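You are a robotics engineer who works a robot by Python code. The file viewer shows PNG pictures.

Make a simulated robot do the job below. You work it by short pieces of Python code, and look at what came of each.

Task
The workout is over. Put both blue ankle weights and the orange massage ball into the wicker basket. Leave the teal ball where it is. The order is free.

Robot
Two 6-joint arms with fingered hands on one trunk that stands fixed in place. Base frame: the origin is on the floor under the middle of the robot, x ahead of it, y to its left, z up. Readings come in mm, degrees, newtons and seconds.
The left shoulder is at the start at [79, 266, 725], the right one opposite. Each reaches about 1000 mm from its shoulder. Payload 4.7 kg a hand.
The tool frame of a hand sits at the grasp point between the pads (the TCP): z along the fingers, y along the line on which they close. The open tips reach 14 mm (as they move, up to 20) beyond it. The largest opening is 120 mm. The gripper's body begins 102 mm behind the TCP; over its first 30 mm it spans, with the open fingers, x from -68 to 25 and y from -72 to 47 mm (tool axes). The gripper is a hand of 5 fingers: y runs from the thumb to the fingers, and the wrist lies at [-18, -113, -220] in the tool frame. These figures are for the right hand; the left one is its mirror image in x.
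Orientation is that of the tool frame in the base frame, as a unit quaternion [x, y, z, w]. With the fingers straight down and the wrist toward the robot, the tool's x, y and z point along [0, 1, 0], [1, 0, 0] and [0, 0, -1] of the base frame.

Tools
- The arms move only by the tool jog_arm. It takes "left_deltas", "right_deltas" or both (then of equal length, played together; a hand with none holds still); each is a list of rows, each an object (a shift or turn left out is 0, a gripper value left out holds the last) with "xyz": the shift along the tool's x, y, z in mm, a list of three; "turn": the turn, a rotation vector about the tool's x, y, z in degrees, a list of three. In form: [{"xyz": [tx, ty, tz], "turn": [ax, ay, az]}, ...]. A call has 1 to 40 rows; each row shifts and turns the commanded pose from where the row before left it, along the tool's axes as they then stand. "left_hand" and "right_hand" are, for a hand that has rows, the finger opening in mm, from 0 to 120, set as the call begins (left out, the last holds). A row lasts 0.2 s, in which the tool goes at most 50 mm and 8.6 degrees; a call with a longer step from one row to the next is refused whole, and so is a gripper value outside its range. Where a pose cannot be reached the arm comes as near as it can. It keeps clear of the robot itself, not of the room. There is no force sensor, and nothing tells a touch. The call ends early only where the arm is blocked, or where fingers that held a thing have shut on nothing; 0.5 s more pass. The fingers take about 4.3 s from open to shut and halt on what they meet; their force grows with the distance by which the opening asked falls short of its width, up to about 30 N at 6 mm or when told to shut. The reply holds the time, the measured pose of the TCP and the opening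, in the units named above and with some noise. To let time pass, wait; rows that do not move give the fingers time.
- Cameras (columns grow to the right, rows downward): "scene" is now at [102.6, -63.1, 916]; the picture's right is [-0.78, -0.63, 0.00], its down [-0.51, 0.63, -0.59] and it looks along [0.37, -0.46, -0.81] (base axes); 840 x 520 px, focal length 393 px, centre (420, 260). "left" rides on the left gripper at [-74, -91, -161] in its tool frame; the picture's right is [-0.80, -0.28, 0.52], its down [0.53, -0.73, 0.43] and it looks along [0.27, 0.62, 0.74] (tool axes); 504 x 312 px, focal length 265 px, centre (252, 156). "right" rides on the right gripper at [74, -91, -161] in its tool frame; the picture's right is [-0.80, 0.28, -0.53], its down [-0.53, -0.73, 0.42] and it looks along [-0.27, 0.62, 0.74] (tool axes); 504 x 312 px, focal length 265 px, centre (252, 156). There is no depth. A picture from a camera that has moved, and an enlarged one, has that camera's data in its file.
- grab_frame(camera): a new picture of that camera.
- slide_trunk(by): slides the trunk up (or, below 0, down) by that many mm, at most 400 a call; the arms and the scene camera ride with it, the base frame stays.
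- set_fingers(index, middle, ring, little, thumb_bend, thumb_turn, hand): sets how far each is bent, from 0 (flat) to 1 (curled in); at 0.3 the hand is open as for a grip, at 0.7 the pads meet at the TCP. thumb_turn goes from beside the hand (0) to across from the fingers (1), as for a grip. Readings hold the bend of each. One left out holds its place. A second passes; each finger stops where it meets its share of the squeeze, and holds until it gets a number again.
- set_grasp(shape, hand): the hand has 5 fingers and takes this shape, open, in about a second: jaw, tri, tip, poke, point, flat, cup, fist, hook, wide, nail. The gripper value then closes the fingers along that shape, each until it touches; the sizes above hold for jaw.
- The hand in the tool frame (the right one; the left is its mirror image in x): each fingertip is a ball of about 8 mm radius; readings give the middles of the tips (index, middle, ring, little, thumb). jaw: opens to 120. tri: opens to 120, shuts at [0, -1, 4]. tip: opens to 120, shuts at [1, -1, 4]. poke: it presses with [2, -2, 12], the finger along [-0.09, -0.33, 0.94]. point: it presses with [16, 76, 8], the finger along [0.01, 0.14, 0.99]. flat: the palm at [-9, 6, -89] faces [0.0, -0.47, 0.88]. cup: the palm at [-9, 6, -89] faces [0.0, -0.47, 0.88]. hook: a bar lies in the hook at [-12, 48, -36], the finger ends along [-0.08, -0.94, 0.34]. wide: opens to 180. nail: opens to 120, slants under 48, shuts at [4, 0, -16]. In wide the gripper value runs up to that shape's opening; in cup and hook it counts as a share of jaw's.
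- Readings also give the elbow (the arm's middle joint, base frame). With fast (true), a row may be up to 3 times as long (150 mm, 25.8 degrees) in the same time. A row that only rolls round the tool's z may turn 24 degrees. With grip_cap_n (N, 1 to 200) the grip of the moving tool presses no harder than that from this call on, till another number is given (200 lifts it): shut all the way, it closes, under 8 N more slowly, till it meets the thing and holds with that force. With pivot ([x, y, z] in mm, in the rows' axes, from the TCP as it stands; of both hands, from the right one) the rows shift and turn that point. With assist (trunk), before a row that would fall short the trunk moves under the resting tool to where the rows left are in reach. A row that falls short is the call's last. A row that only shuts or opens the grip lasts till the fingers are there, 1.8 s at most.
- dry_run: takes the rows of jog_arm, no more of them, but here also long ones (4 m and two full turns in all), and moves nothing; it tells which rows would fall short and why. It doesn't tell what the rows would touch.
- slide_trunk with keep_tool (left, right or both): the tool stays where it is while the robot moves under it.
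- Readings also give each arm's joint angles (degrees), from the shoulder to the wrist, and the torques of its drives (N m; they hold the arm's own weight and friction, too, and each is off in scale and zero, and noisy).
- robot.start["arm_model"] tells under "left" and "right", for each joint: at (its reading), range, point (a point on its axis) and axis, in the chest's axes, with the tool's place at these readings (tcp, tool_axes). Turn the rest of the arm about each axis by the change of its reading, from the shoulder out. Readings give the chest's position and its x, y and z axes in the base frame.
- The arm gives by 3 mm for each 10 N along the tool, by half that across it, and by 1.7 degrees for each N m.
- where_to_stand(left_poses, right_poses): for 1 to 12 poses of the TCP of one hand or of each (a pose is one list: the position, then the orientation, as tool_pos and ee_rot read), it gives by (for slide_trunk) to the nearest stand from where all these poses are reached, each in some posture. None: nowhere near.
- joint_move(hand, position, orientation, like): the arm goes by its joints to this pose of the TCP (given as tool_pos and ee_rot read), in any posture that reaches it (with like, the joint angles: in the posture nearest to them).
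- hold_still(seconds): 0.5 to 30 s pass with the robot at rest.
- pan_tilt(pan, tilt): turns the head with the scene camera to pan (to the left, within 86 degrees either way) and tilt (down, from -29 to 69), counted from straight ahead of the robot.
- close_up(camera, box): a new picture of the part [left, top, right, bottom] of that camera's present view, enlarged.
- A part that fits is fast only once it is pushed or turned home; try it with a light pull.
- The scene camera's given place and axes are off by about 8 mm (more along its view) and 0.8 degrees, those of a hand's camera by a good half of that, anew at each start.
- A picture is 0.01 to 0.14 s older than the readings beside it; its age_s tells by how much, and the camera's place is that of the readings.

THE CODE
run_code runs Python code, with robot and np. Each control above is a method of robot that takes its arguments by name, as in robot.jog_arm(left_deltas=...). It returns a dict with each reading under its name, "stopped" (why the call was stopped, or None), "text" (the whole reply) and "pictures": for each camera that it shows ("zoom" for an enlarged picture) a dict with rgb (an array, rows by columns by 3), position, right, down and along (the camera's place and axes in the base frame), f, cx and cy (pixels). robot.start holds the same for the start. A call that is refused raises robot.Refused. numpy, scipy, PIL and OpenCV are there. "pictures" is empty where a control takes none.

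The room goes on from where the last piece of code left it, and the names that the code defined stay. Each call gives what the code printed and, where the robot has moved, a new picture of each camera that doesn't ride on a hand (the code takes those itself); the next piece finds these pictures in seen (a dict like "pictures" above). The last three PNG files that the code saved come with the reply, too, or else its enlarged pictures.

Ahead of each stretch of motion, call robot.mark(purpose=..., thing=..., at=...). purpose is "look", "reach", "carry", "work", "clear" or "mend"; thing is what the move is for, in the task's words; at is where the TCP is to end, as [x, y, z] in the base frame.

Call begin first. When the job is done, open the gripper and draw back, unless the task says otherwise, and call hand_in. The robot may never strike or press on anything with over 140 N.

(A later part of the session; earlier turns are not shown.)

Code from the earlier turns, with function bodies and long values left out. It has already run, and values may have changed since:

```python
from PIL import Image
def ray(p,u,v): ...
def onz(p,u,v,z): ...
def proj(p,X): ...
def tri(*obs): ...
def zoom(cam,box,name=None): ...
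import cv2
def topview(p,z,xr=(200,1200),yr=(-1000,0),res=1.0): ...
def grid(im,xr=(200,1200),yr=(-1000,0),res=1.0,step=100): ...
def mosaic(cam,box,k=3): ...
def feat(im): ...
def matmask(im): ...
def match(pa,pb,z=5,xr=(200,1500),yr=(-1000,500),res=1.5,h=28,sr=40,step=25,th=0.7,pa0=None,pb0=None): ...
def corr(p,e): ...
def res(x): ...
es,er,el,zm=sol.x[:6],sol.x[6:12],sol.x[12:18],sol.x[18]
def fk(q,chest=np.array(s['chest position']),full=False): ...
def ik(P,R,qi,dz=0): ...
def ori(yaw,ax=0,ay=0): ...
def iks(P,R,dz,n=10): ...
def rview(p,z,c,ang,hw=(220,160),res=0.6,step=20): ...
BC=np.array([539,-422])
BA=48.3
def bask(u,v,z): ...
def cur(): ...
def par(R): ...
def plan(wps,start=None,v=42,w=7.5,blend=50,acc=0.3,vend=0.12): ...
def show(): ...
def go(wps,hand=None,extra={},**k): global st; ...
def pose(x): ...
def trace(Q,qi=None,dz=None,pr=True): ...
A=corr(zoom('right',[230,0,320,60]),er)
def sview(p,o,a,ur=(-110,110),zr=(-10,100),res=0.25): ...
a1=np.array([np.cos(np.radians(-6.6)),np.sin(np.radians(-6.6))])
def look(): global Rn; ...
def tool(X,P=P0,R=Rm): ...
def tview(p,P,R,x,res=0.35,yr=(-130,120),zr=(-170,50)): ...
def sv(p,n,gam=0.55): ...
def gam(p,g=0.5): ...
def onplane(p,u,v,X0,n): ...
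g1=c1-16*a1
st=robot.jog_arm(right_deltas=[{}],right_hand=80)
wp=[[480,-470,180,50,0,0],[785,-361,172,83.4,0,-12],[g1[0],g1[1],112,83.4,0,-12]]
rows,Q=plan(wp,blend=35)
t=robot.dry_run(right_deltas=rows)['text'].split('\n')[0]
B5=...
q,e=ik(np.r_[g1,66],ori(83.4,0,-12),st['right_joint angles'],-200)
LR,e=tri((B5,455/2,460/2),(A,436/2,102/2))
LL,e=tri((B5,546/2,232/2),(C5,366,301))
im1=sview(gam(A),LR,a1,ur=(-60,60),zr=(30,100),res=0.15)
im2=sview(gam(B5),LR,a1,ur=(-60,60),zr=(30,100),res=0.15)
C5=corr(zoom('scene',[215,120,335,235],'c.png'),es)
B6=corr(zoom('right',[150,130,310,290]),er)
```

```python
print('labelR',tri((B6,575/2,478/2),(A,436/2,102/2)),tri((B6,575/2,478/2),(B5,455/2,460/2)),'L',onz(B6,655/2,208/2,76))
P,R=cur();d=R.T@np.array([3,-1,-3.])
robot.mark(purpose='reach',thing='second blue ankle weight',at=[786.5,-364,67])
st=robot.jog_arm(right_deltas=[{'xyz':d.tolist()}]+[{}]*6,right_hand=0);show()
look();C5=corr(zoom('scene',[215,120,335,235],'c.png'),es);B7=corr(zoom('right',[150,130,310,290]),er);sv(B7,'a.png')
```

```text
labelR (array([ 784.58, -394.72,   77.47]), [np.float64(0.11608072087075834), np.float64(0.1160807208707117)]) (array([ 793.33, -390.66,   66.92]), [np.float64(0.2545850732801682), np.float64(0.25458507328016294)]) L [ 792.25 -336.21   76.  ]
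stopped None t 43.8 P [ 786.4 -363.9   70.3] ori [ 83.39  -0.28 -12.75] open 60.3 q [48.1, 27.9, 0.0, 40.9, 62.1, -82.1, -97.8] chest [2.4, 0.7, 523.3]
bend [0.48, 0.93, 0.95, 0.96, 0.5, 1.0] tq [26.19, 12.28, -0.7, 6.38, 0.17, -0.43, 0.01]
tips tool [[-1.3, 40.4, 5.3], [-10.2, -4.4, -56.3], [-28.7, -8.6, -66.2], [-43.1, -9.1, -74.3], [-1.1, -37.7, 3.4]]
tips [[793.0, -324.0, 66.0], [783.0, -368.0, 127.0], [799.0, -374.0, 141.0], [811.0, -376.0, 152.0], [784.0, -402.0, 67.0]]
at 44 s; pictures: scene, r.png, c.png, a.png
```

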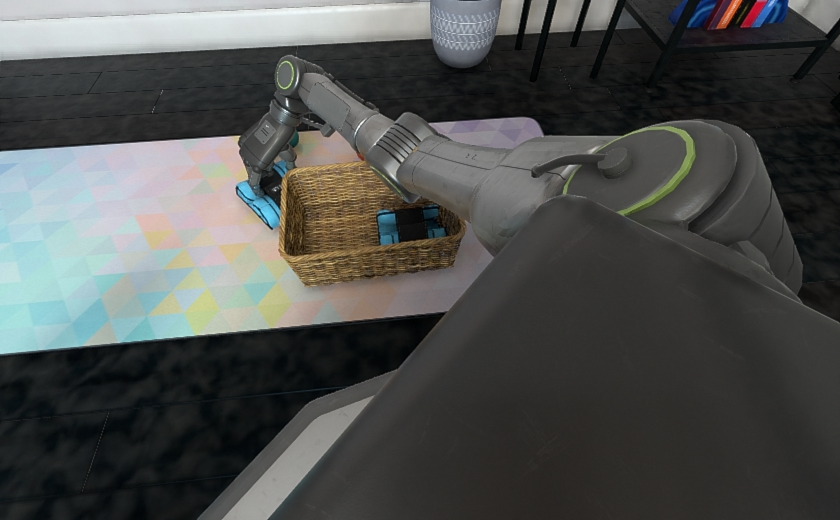

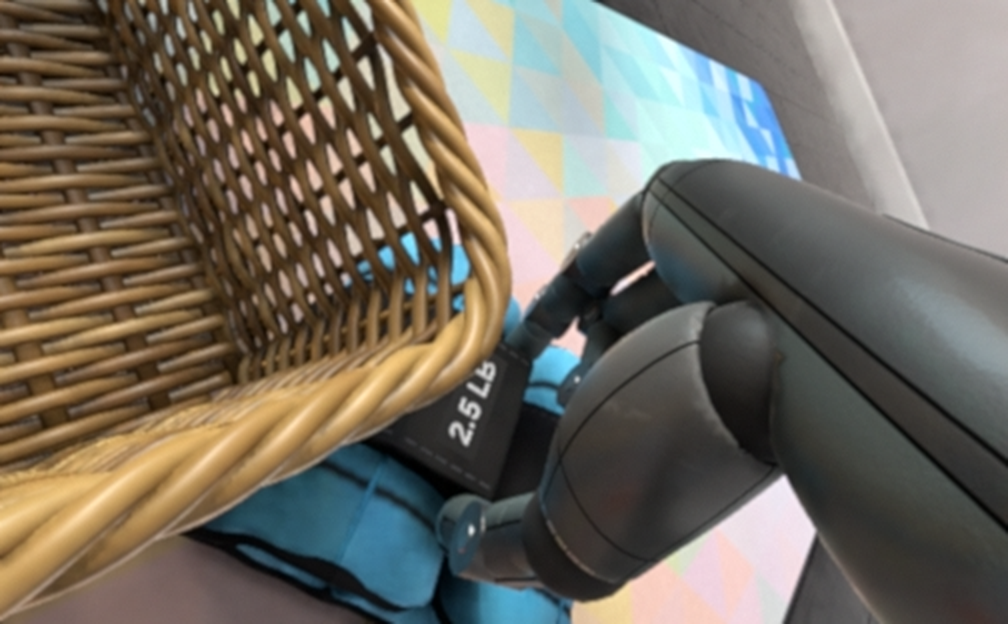

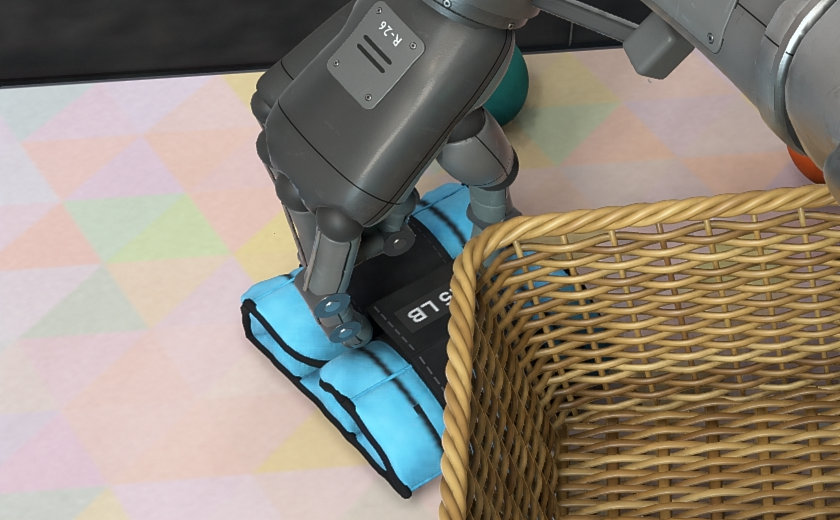

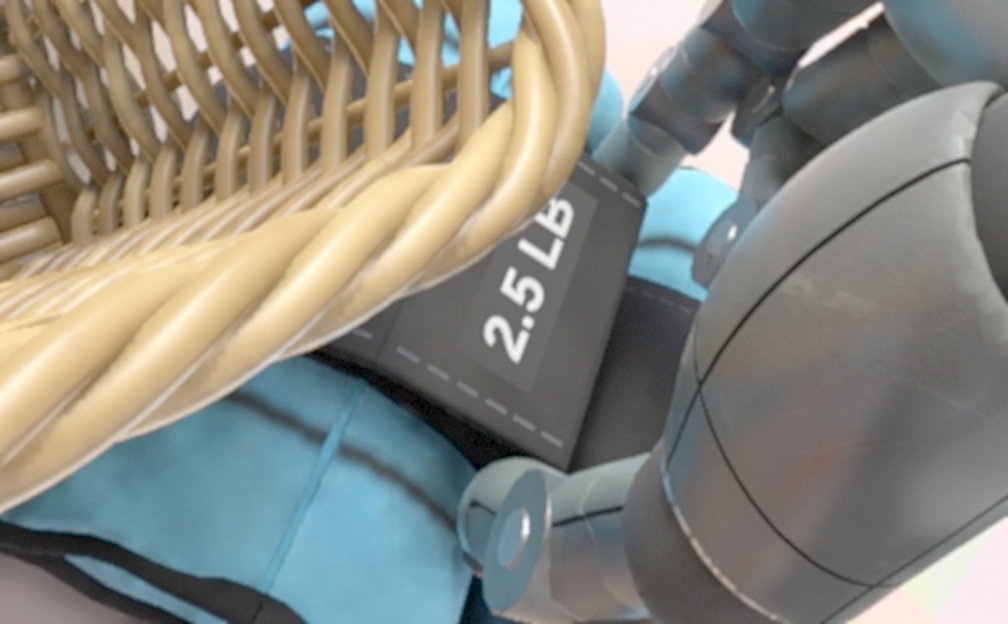

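```python
P,R=cur();d=R.T@np.array([-0.5,0,3.])
st=robot.jog_arm(right_deltas=[{'xyz':d.tolist()}]+[{}]*4,right_hand=0);show()
look();C5=corr(zoom('scene',[215,120,335,235],'c.png'),es);B7=corr(zoom('right',[150,130,310,290]),er);sv(B7,'a.png')
```

```text
stopped None t 45.4 P [ 786.2 -364.5   71.6] ori [ 83.39  -0.27 -12.64] open 49.3 q [47.9, 28.0, 0.0, 41.7, 62.0, -82.4, -97.1] chest [2.4, 0.6, 523.3]
bend [0.53, 0.98, 0.99, 1.0, 0.55, 1.0] tq [27.62, 12.38, -0.53, 7.47, 0.47, -0.23, 0.06]
tips tool [[-0.2, 34.2, 4.0], [-9.7, -3.5, -64.4], [-29.0, -8.1, -73.4], [-42.8, -8.1, -79.3], [0.3, -34.1, 3.0]]
tips [[791.0, -331.0, 68.0], [781.0, -368.0, 137.0], [797.0, -374.0, 150.0], [809.0, -376.0, 158.0], [783.0, -398.0, 68.0]]
at 45 s; pictures: scene, r.png, c.png, a.png
```

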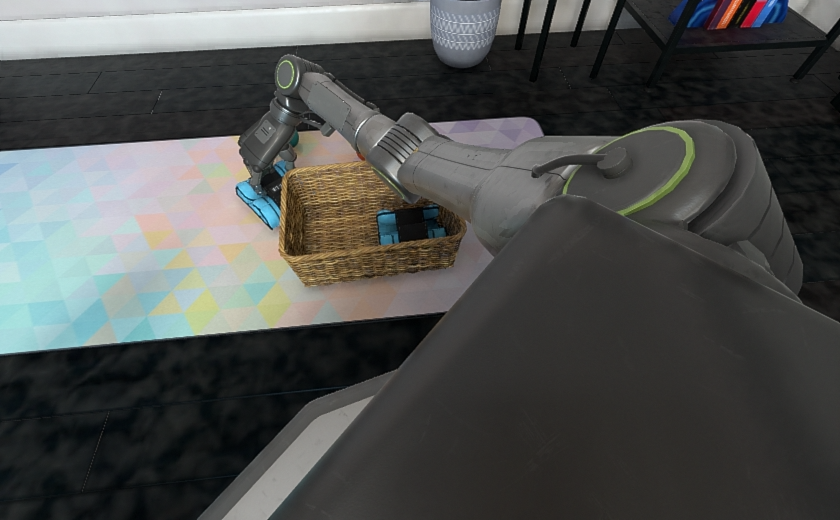

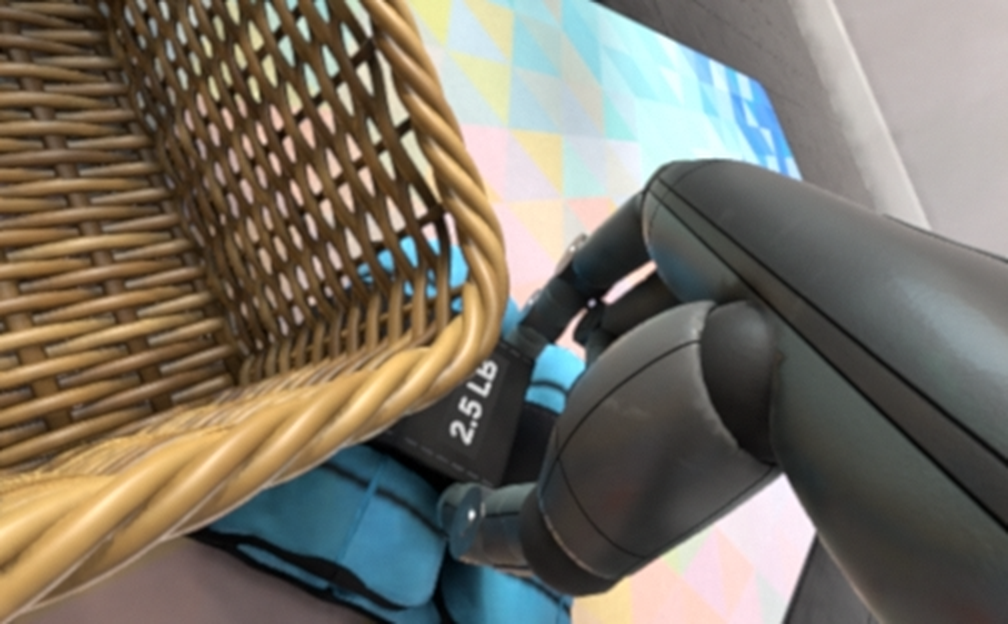

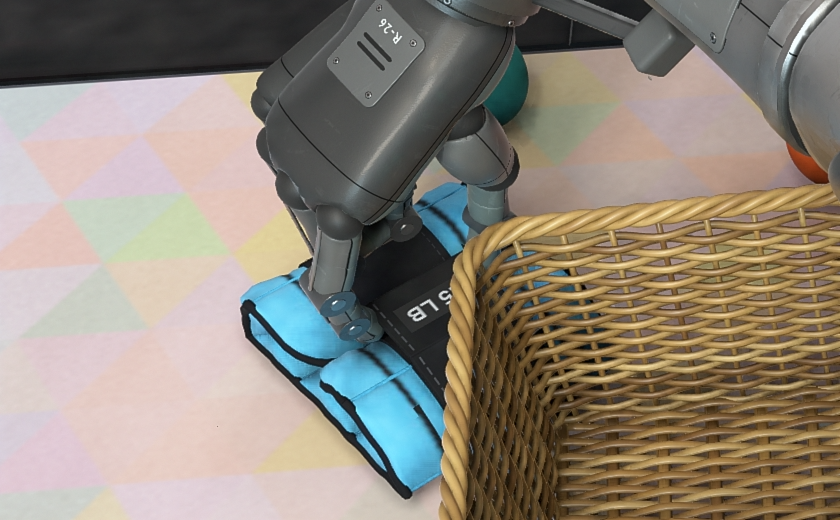

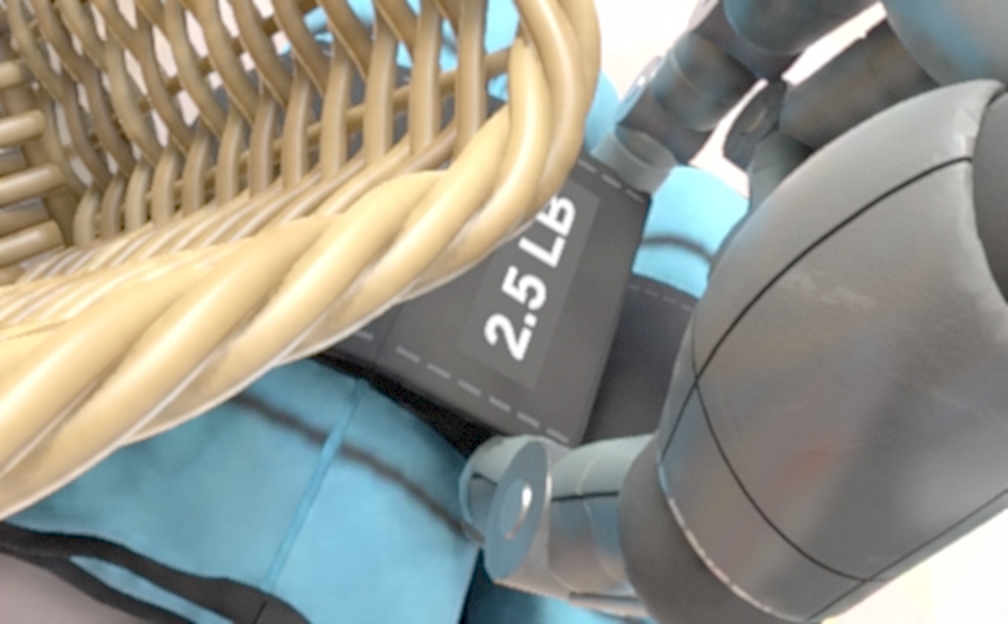

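```python
robot.mark(purpose='carry',thing='second blue ankle weight',at=bask(76,-10,90).tolist())
st=robot.jog_arm(right_deltas=[{}]);show()
go([[794,-365.3,98,83.4,0,-13]],v=9,hand=0)
look();C5=corr(zoom('scene',[215,110,335,235],'c.png'),es);B7=corr(zoom('right',[150,130,310,290]),er);sv(B7,'a.png')
```

```text
stopped None t 45.7 P [ 786.2 -364.5   71.6] ori [ 83.29  -0.16 -12.53] open 49.1 q [47.9, 28.0, 0.0, 41.7, 62.0, -82.3, -97.1] chest [2.4, 0.6, 523.3]
bend [0.53, 1.0, 1.0, 1.0, 0.55, 1.0] tq [27.36, 12.22, -0.76, 7.23, 0.51, -0.29, 0.03]
tips tool [[-0.2, 34.2, 4.0], [-9.6, -4.4, -68.7], [-28.6, -7.1, -75.9], [-43.0, -8.4, -82.1], [0.3, -34.1, 3.0]]
tips [[791.0, -331.0, 68.0], [780.0, -368.0, 141.0], [797.0, -373.0, 152.0], [809.0, -376.0, 161.0], [783.0, -398.0, 69.0]]
7 rows
stopped None t 47.4 P [ 793.  -365.7   93.7] ori [ 83.46   0.33 -12.44] open 48.1 q [49.4, 28.6, 0.0, 42.5, 61.4, -84.2, -95.3] chest [3.0, 0.4, 523.2]
bend [0.54, 1.0, 1.0, 1.0, 0.55, 1.0] tq [37.17, 13.55, -0.66, 10.93, 2.38, 0.43, 0.08]
tips tool [[1.9, 31.3, 3.3], [-10.5, -2.1, -69.1], [-29.9, -4.5, -77.5], [-44.1, -6.5, -83.3], [2.0, -34.5, 3.6]]
tips [[795.0, -334.0, 90.0], [788.0, -367.0, 163.0], [805.0, -371.0, 176.0], [817.0, -375.0, 185.0], [788.0, -400.0, 90.0]]
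at 48 s; pictures: scene, r.png, c.png, a.png
```

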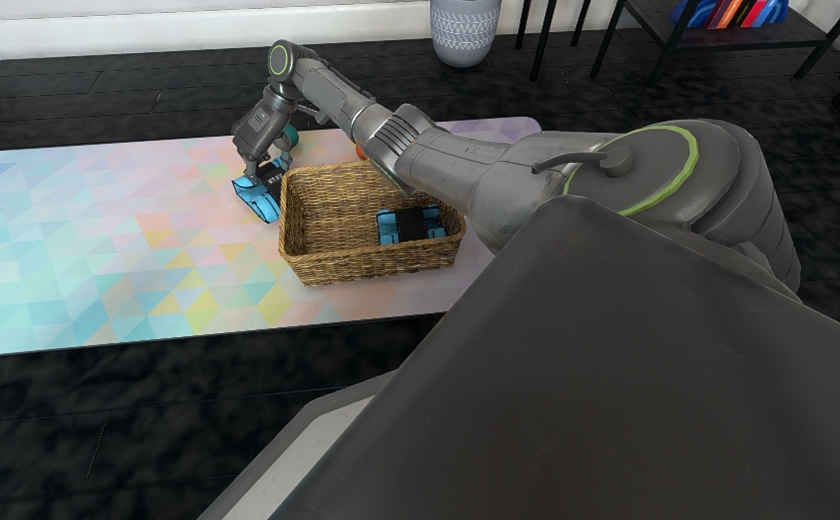

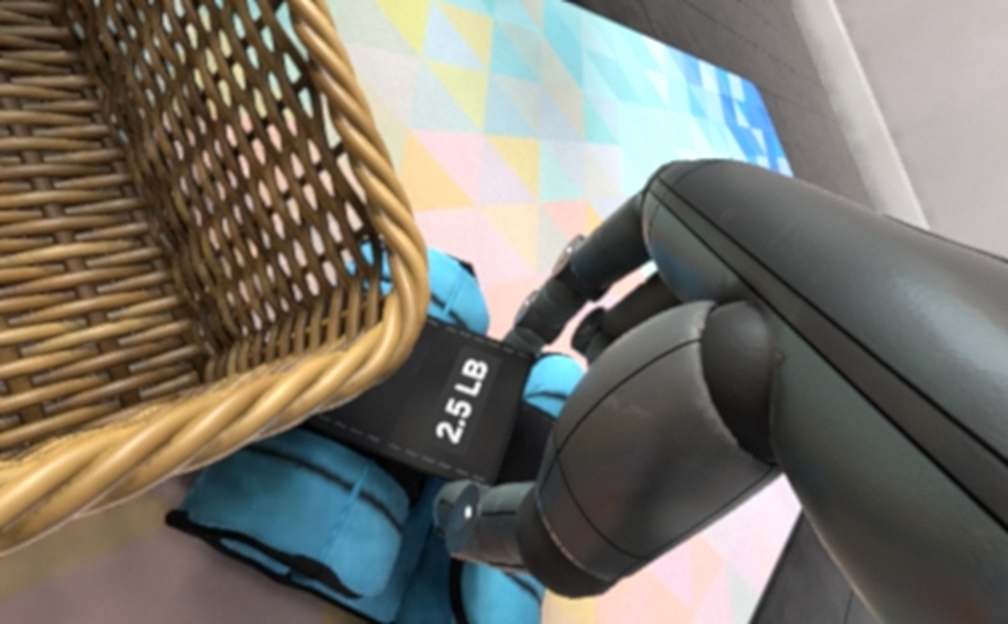

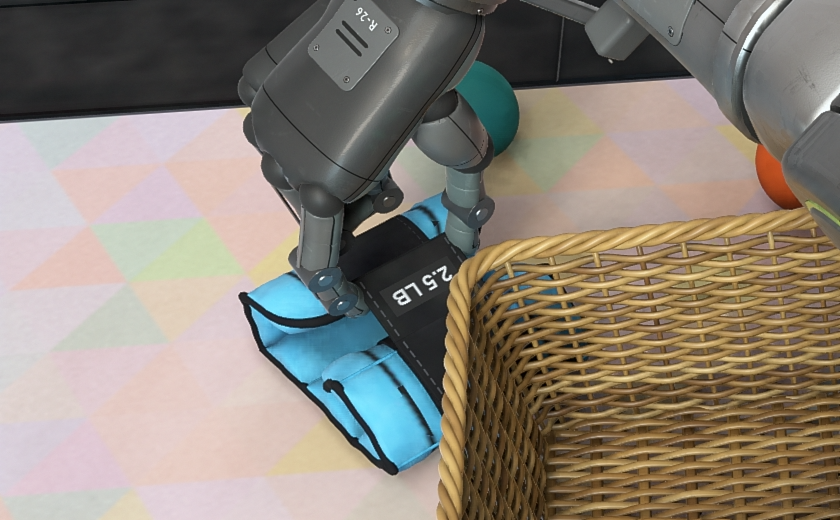

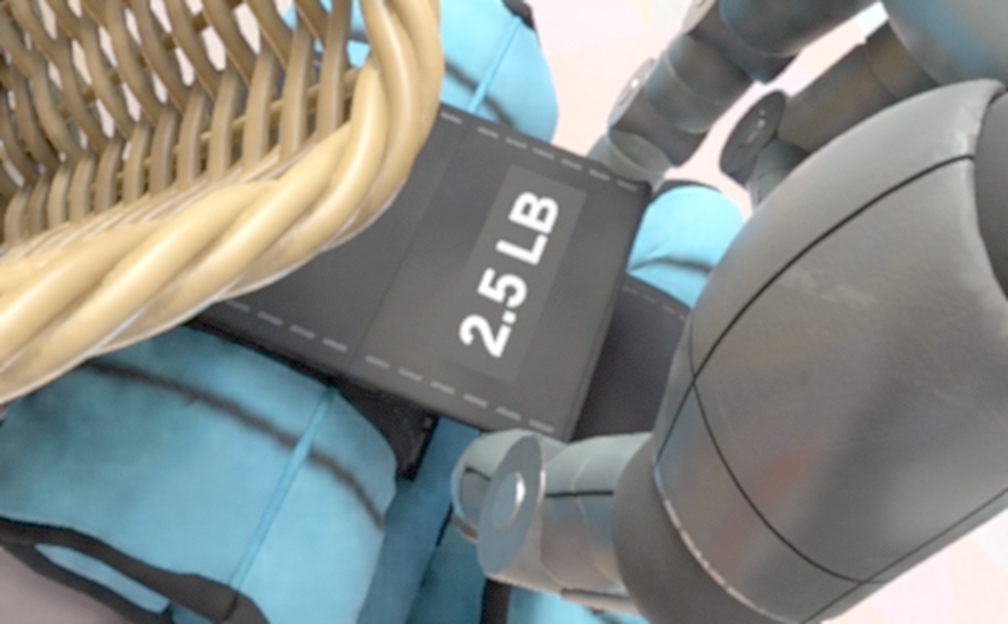

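```python
wp=[[808,-367,135,83.4,0,-15],[810,-367,200,83.4,0,-15]]
rows,Q=plan(wp,v=18,blend=25);trace(Q[::2])
t=robot.dry_run(right_deltas=rows)['text'].split('\n')[0];print(t)
if t.startswith('every'):
    go(wp,v=18,blend=25)
    look();C5=corr(zoom('scene',[190,60,350,235],'c.png'),es);B8=corr(zoom('right',[150,130,310,290]),er);sv(B8,'a.png')
```

```text
[ 794 -366   96   83    0  -13] [ 50  29   0  41  62 -84 -96] 0.0
[ 801 -366  116   83    0  -14] [ 50  29   0  43  62 -84 -95] 0.0
[ 808 -367  152   83    0  -15] [ 52  30   0  46  62 -86 -92] 0.0
[ 809 -367  182   83    0  -15] [ 53  31   0  49  63 -89 -90] 0.0
[ 810 -367  198   83    0  -15] [ 53  32   0  50  63 -90 -88] 0.0
every row is in reach
10 rows
stopped None t 51.0 P [ 810.9 -368.7  199.5] ori [ 83.78   0.22 -15.09] open 45.4 q [53.3, 32.1, 0.0, 51.3, 63.2, -90.6, -87.4] chest [4.2, -0.7, 523.1]
bend [0.54, 1.0, 1.0, 1.0, 0.55, 1.0] tq [41.35, 15.12, -0.79, 12.12, 2.48, 0.98, 0.15]
tips tool [[-1.6, 32.3, 4.6], [-10.5, -2.1, -69.1], [-29.9, -4.5, -77.5], [-44.1, -6.5, -83.3], [0.8, -34.7, 3.1]]
tips [[817.0, -337.0, 195.0], [803.0, -370.0, 269.0], [819.0, -374.0, 282.0], [831.0, -377.0, 291.0], [807.0, -403.0, 196.0]]
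at 52 s; pictures: scene, r.png, c.png, a.png
```

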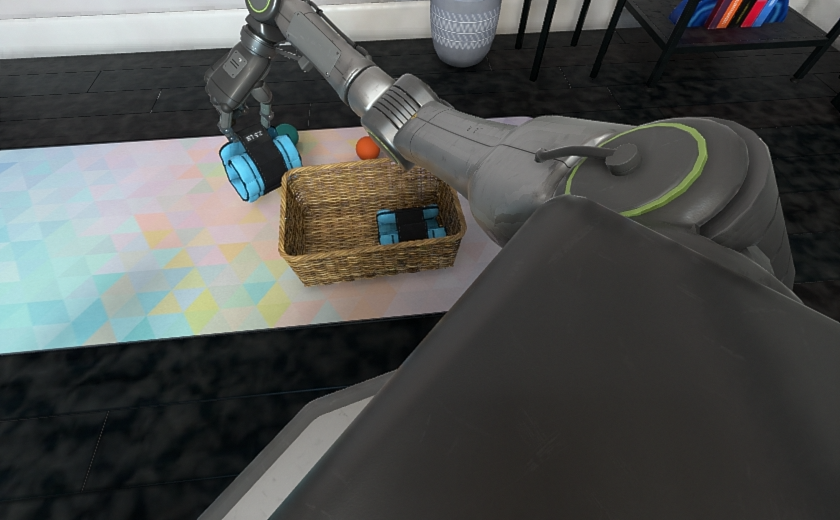

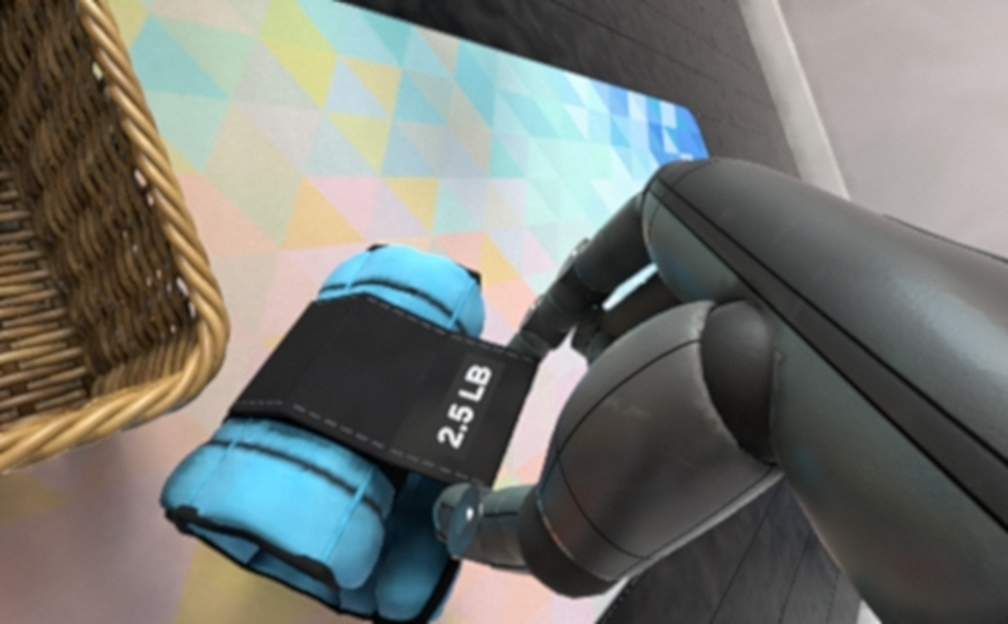

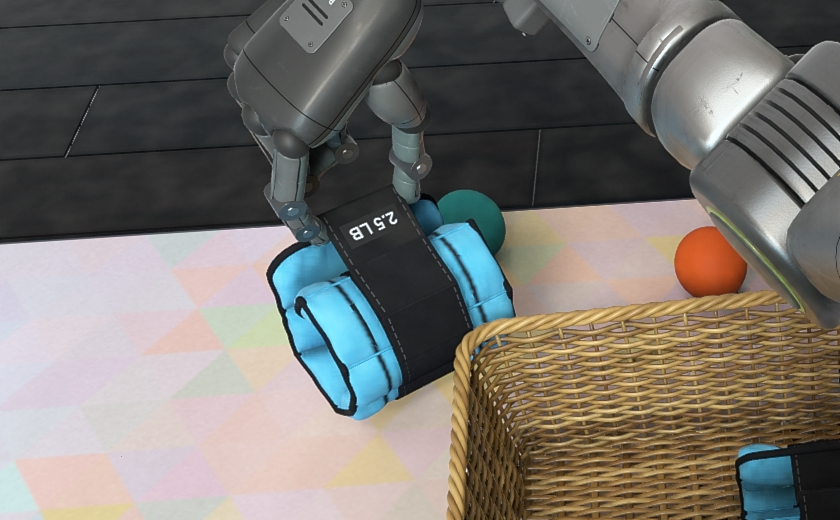

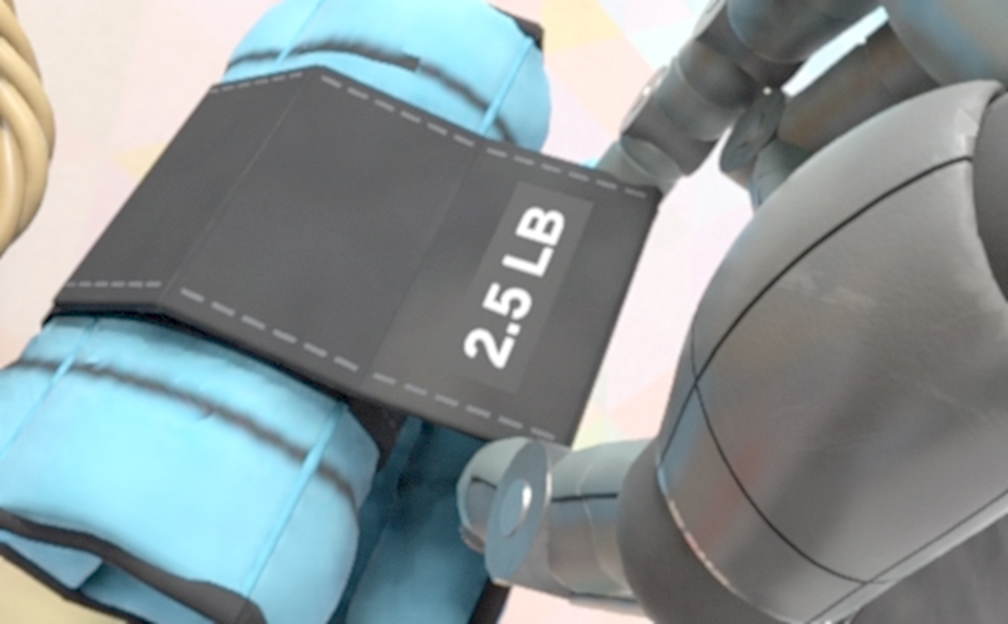

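```python
P,R=cur()
print('bottom',onplane(C5,355,418,P+62*R[:,1],R[:,1]))
T=bask(73,-8,0)
wp=[[808,-367,338,83.4,0,-15],[T[0],T[1],338,48.3,0,-8],[T[0],T[1],203,48.3,0,-8]]
rows,Q=plan(wp,v=28,w=6,blend=25,acc=0.22)
t=robot.dry_run(right_deltas=rows)['text'].split('\n')[0];print(t)
if t.startswith('every'):
    robot.mark(purpose='carry',thing='second blue ankle weight',at=bask(73,-8,92).tolist())
    go(wp,v=28,w=6,blend=25,acc=0.22)
    look();C4=corr(zoom('scene',[230,60,530,300],'c.png'),es)
else: trace(Q[::2])
```

```text
bottom [ 863.29 -312.8     4.38]
every row is in reach
23 rows
stopped None t 58.1 P [ 580.  -359.4  204.6] ori [48.28 -0.26 -7.76] open 45.0 q [20.5, 42.9, 0.0, 116.7, 60.4, -89.4, -19.8] chest [2.5, -0.9, 523.1]
bend [0.54, 1.0, 1.0, 1.0, 0.58, 1.0] tq [24.67, 15.5, -0.78, 8.5, 0.46, 2.56, 0.11]
tips tool [[-1.6, 32.3, 4.6], [-10.5, -2.1, -69.1], [-29.9, -4.5, -77.5], [-44.1, -6.5, -83.3], [-2.4, -35.1, 2.8]]
tips [[603.0, -337.0, 200.0], [579.0, -362.0, 274.0], [591.0, -376.0, 285.0], [600.0, -386.0, 293.0], [559.0, -387.0, 202.0]]
at 58 s; pictures: scene, r.png, c.png
```

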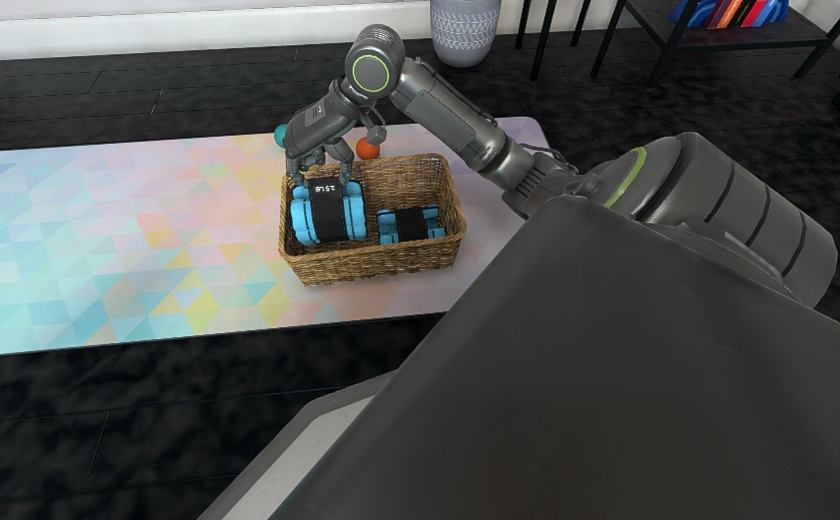

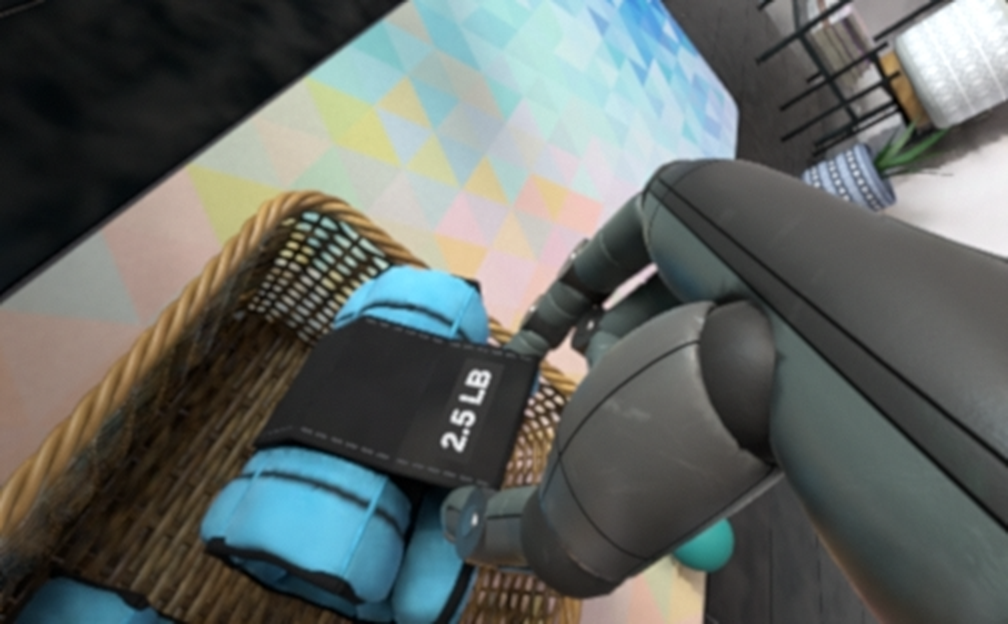

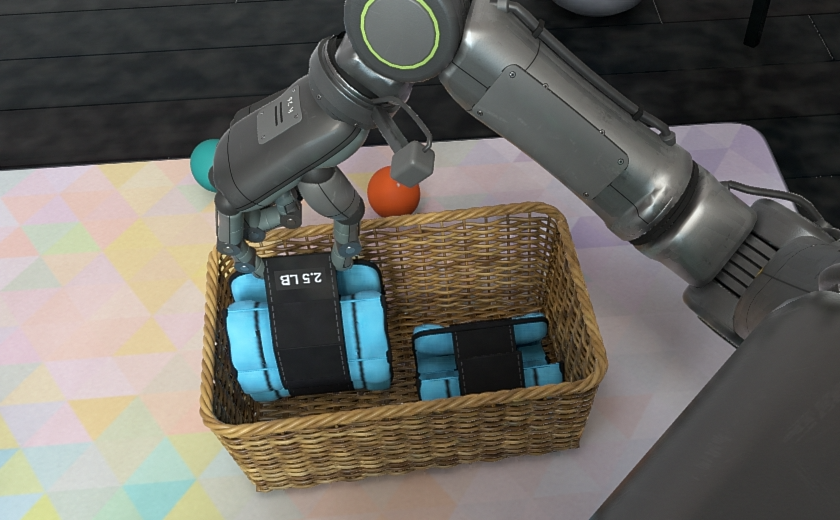

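```python
robot.mark(purpose='carry',thing='second blue ankle weight',at=bask(73,0,90).tolist())
go([[*bask(73,0,90),48.3,0,-5]],v=20)
look();C4=corr(zoom('scene',[250,100,500,300],'c.png'),es)
```

```text
10 rows
stopped None t 60.5 P [ 586.2 -371.2   92.5] ori [48.35 -0.55 -5.31] open 42.8 q [14.2, 35.9, 0.0, 105.2, 56.2, -81.2, -33.4] chest [1.4, -1.3, 523.4]
bend [0.63, 1.0, 1.0, 1.0, 0.53, 1.0] tq [19.99, 12.02, -0.43, 7.98, 0.97, 1.87, 0.06]
tips tool [[3.3, 22.2, 2.1], [-10.5, -2.1, -69.1], [-29.9, -4.5, -77.5], [-44.1, -6.5, -83.3], [-0.4, -23.4, 1.2]]
tips [[599.0, -353.0, 90.0], [587.0, -376.0, 162.0], [600.0, -390.0, 172.0], [608.0, -401.0, 179.0], [571.0, -389.0, 91.0]]
at 61 s; pictures: scene, r.png, c.png
```

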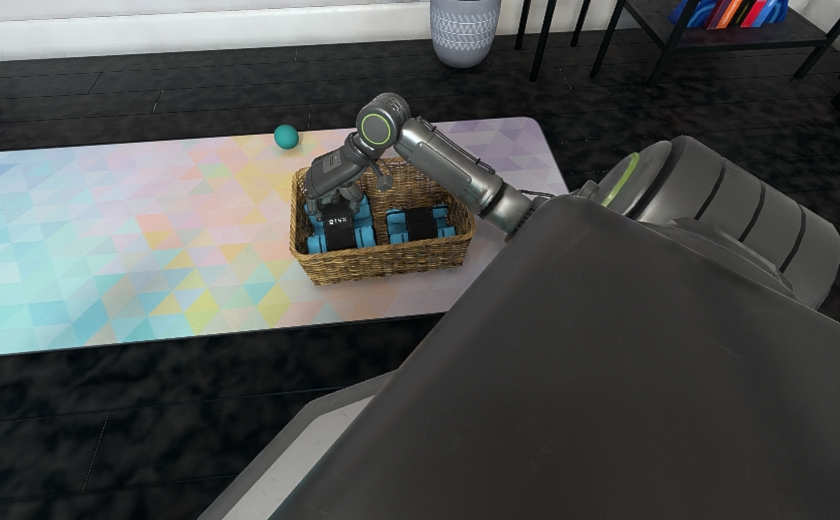

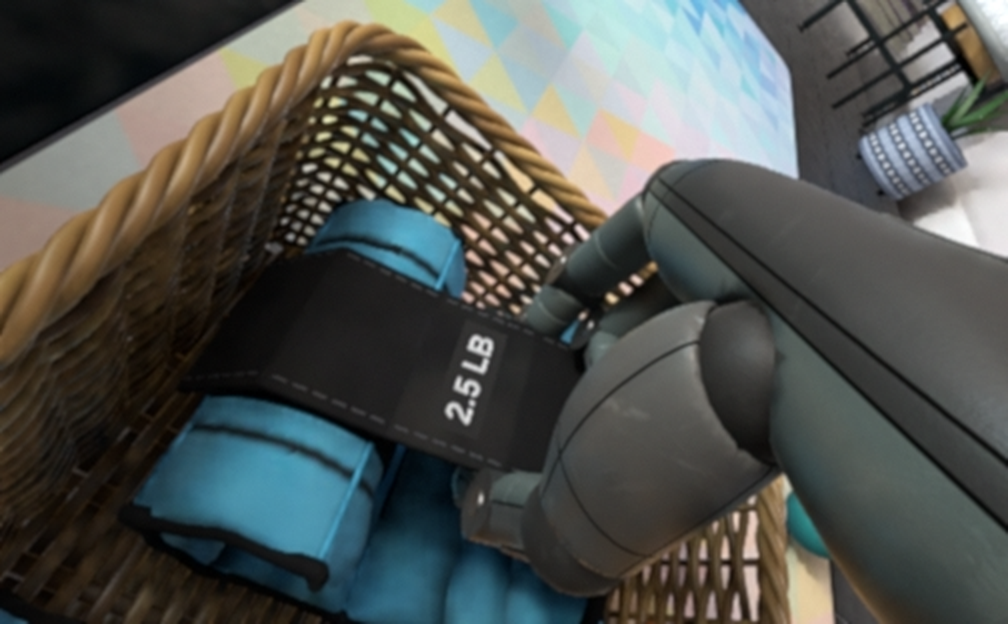

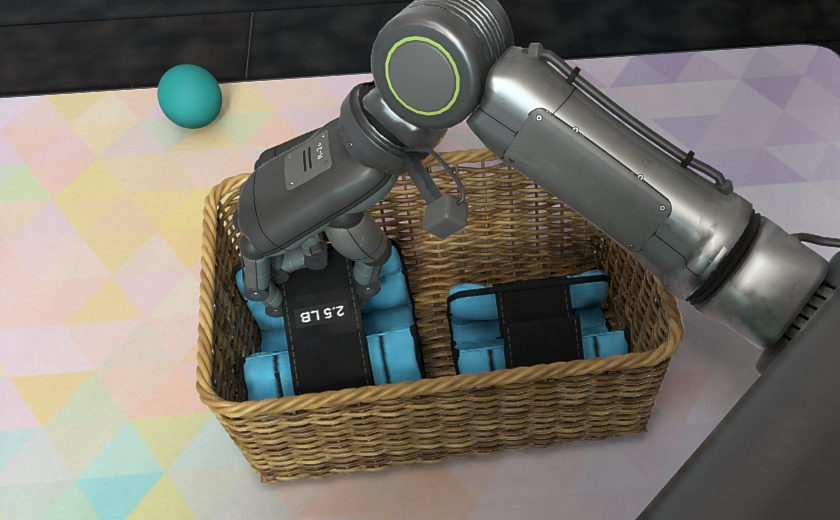

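```python
print(st['text'])
print(fk(np.array(st['right_joint angles']),np.array(st['chest position']),True)[2])
print(fk(np.array([20.5, 42.9, 0.0, 116.7, 60.4, -89.4, -19.8]),np.array(st['chest position']),True)[2])
C6=corr(zoom('scene',[270,120,550,300],'c.png'),es)
Image.fromarray(np.hstack([rview(C6,128,BC,BA,hw=(240,160)),rview(C6,8,BC,BA,hw=(240,160))])).save('a.png')
look();Image.fromarray(np.hstack([rview(gam(Rn,.7),128,BC,BA,hw=(240,160)),rview(gam(Rn,.7),20,BC,BA,hw=(240,160))])).save('b.png')
import os;os.remove('r.png')
```

```text
time: 60.5
left_tool_pos: [593.2, 263.6, 195.0]
left_ee_rot: [0.707, 0.707, 0.0, -0.001]
left_opening: 119.7
left_shape: jaw
left_bend: [0.3, 0.3, 0.3, 0.3, 0.3, 0.97]
left_fingertips: [[-7.1, 68.0, 4.1], [13.0, 67.7, 4.8], [33.0, 69.1, 0.1], [50.7, 66.9, -21.5], [-0.3, -69.2, 3.0]]
left_joint angles: [24.8, 13.6, 0.0, 125.2, 10.9, -111.5, 13.7]
left_joint torques: [19.68, 3.88, 1.08, 7.2, -0.04, 1.36, -0.18]
left_elbow: [289.5, 351.4, 161.2]
right_tool_pos: [586.2, -371.2, 92.5]
right_ee_rot: [0.355, 0.934, -0.012, 0.045]
right_opening: 42.8
right_shape: tip
right_bend: [0.63, 1.0, 1.0, 1.0, 0.53, 1.0]
right_fingertips: [[3.3, 22.2, 2.1], [-10.5, -2.1, -69.1], [-29.9, -4.5, -77.5], [-44.1, -6.5, -83.3], [-0.4, -23.4, 1.2]]
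right_joint angles: [14.2, 35.9, 0.0, 105.2, 56.2, -81.2, -33.4]
right_joint torques: [19.99, 12.02, -0.43, 7.98, 0.97, 1.87, 0.06]
right_elbow: [202.1, -508.0, 197.0]
right joints allow a turn about the tool's z of: [80.0, -60.0]
trunk travel left (down, up): [0.0, 940.0]
chest position: [1.4, -1.3, 523.4]
chest axes: [[1.0, -0.0003, -0.0034], [0.0003, 1.0, 0.0008], [0.0034, -0.0008, 1.0]]
head pan, tilt: [-50.9, 53.7]
[array([  69.5 , -191.6 ,  523.76]), array([  75.04, -266.89,  524.38]), array([ 205.63, -511.29,  197.93]), array([ 312.36, -505.63,  220.51]), array([ 506.26, -456.44,  316.05]), array([ 531.7 , -434.22,  272.72])]
[array([  69.5 , -191.6 ,  523.76]), array([  77.38, -266.67,  525.09]), array([ 242.43, -546.8 ,  246.44]), array([ 337.67, -523.73,  294.71]), array([ 491.76, -437.02,  428.43]), array([ 518.59, -416.27,  385.2 ])]
at 62 s; pictures: c.png, a.png, b.png
```

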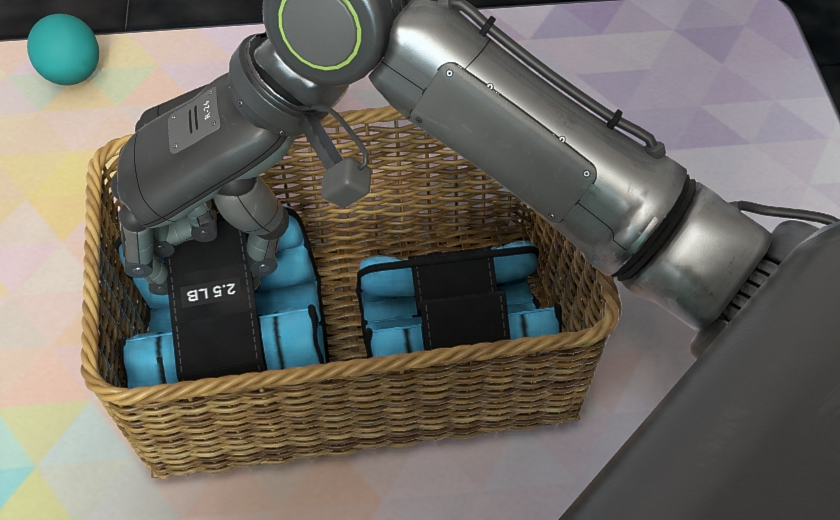

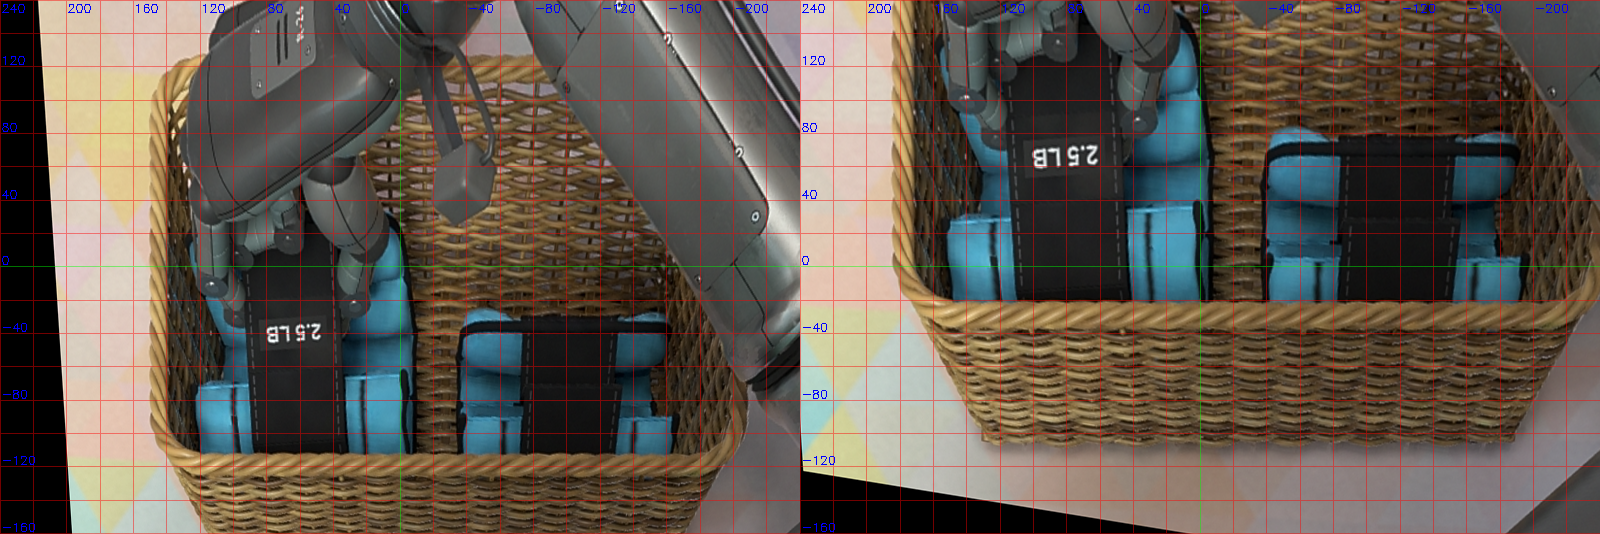

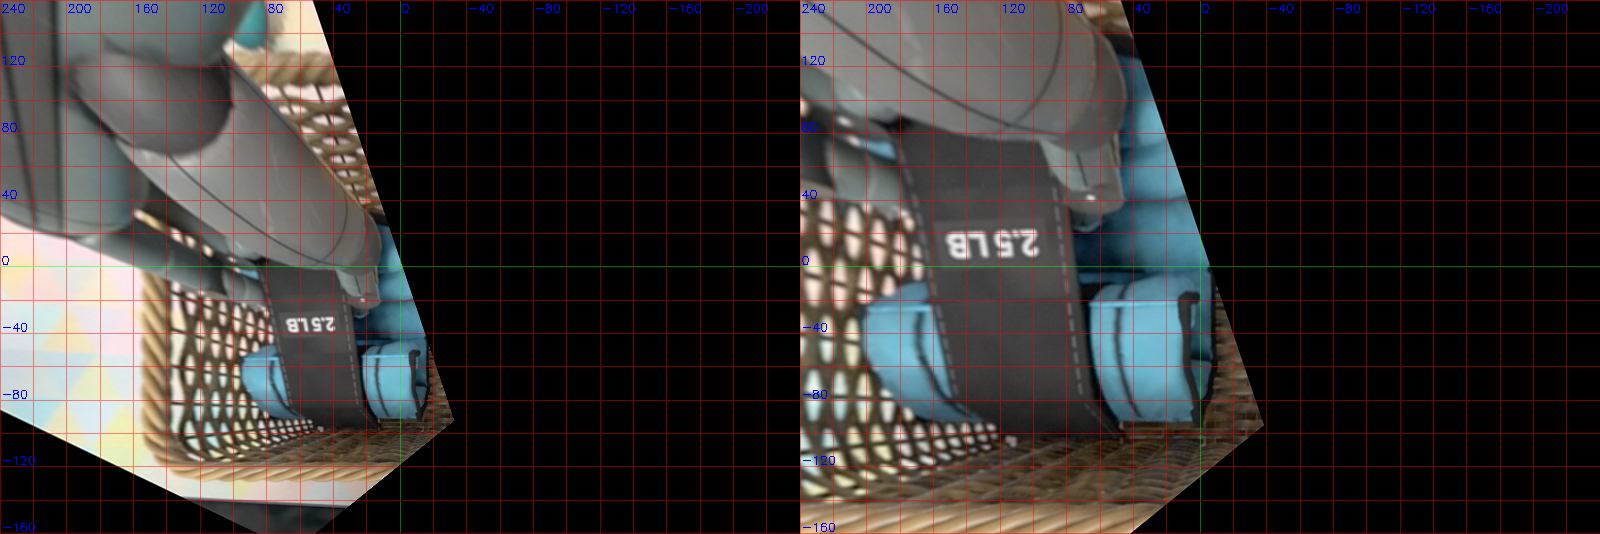

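```python
robot.mark(purpose='clear',thing='second blue ankle weight',at=bask(60,10,175).tolist())
st=robot.jog_arm(right_deltas=[{'xyz':[0,-1,0]}]*3+[{}]*5,right_hand=74);show()
look();C6=corr(zoom('scene',[270,120,550,300],'c.png'),es)
```

```text
stopped None t 64.3 P [ 583.9 -374.6   88.8] ori [48.01 -0.16 -5.22] open 74.1 q [13.7, 35.8, 0.0, 105.1, 55.8, -80.9, -33.6] chest [1.4, -1.3, 523.4]
bend [0.47, 0.93, 0.95, 0.96, 0.44, 0.99] tq [22.02, 10.06, -0.07, 9.1, 1.33, 2.86, 0.08]
tips tool [[-0.1, 43.2, 4.8], [-9.8, -4.9, -56.4], [-28.7, -8.2, -65.5], [-42.6, -10.3, -73.3], [-0.1, -50.3, 2.8]]
tips [[613.0, -343.0, 84.0], [584.0, -381.0, 146.0], [595.0, -396.0, 157.0], [603.0, -406.0, 166.0], [551.0, -412.0, 86.0]]
at 65 s; pictures: scene, r.png, c.png
```

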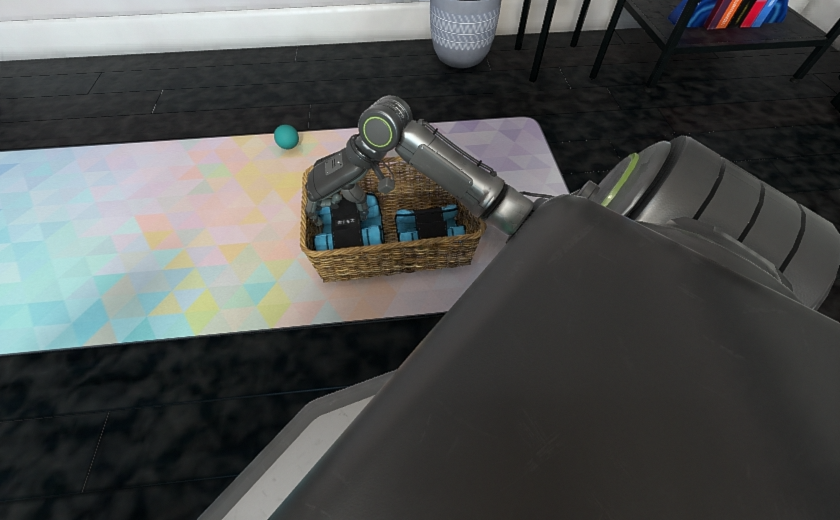

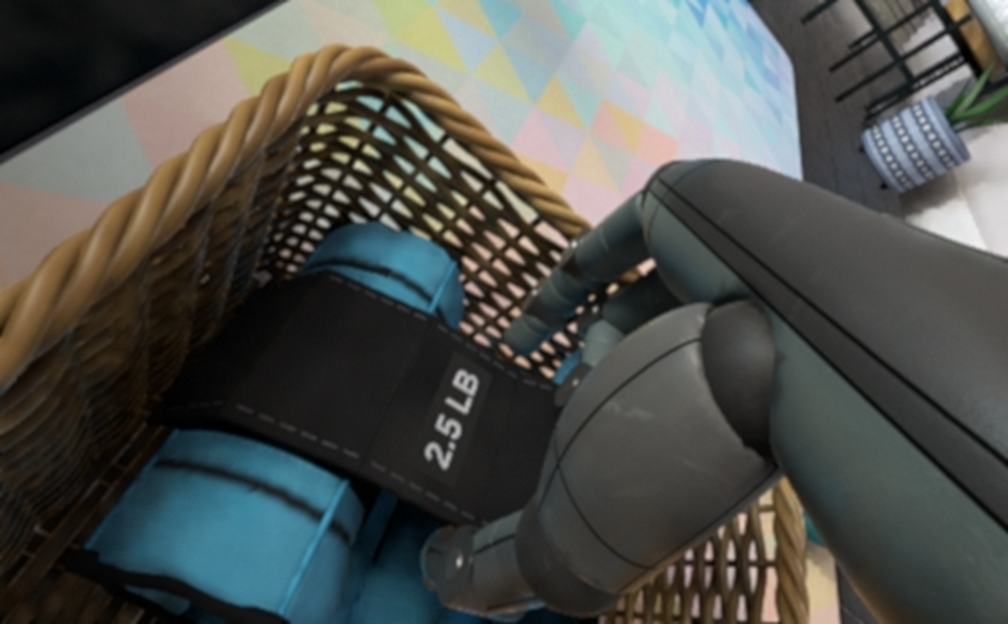

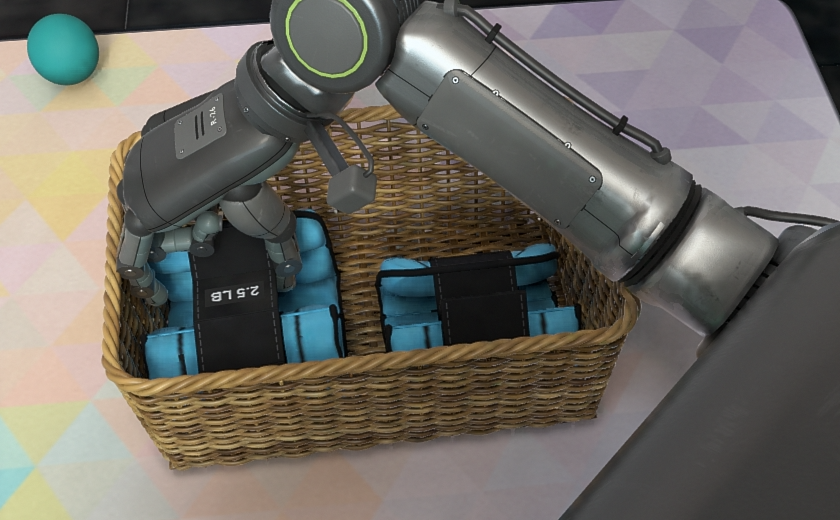

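```python
import time
fr=[C6]
for i in range(2):
    fr.append(corr(zoom('scene',[270,120,550,300]),es))
    if i==0: time.sleep(0.4)
Rq=Rn;look()
def shift(a,b,box):
    x0,y0,x1,y1=box
    m=cv2.matchTemplate(b['rgb'][y0-25:y1+25,x0-60:x1+60],a['rgb'][y0:y1,x0:x1],cv2.TM_CCOEFF_NORMED)
    _,mx,_,(j,i)=cv2.minMaxLoc(m);return j-60,i-25,round(mx,2)
for f in fr[1:]: print(shift(fr[0],f,(100,370,260,480)),shift(fr[0],f,(500,340,630,440)))
Image.fromarray(fr[-1]['rgb']).save('c.png')
```

```text
(0, 0, 1.0) (0, 0, 0.99)
(0, 0, 1.0) (0, 0, 0.99)
at 65 s; pictures: r.png, c.png
```

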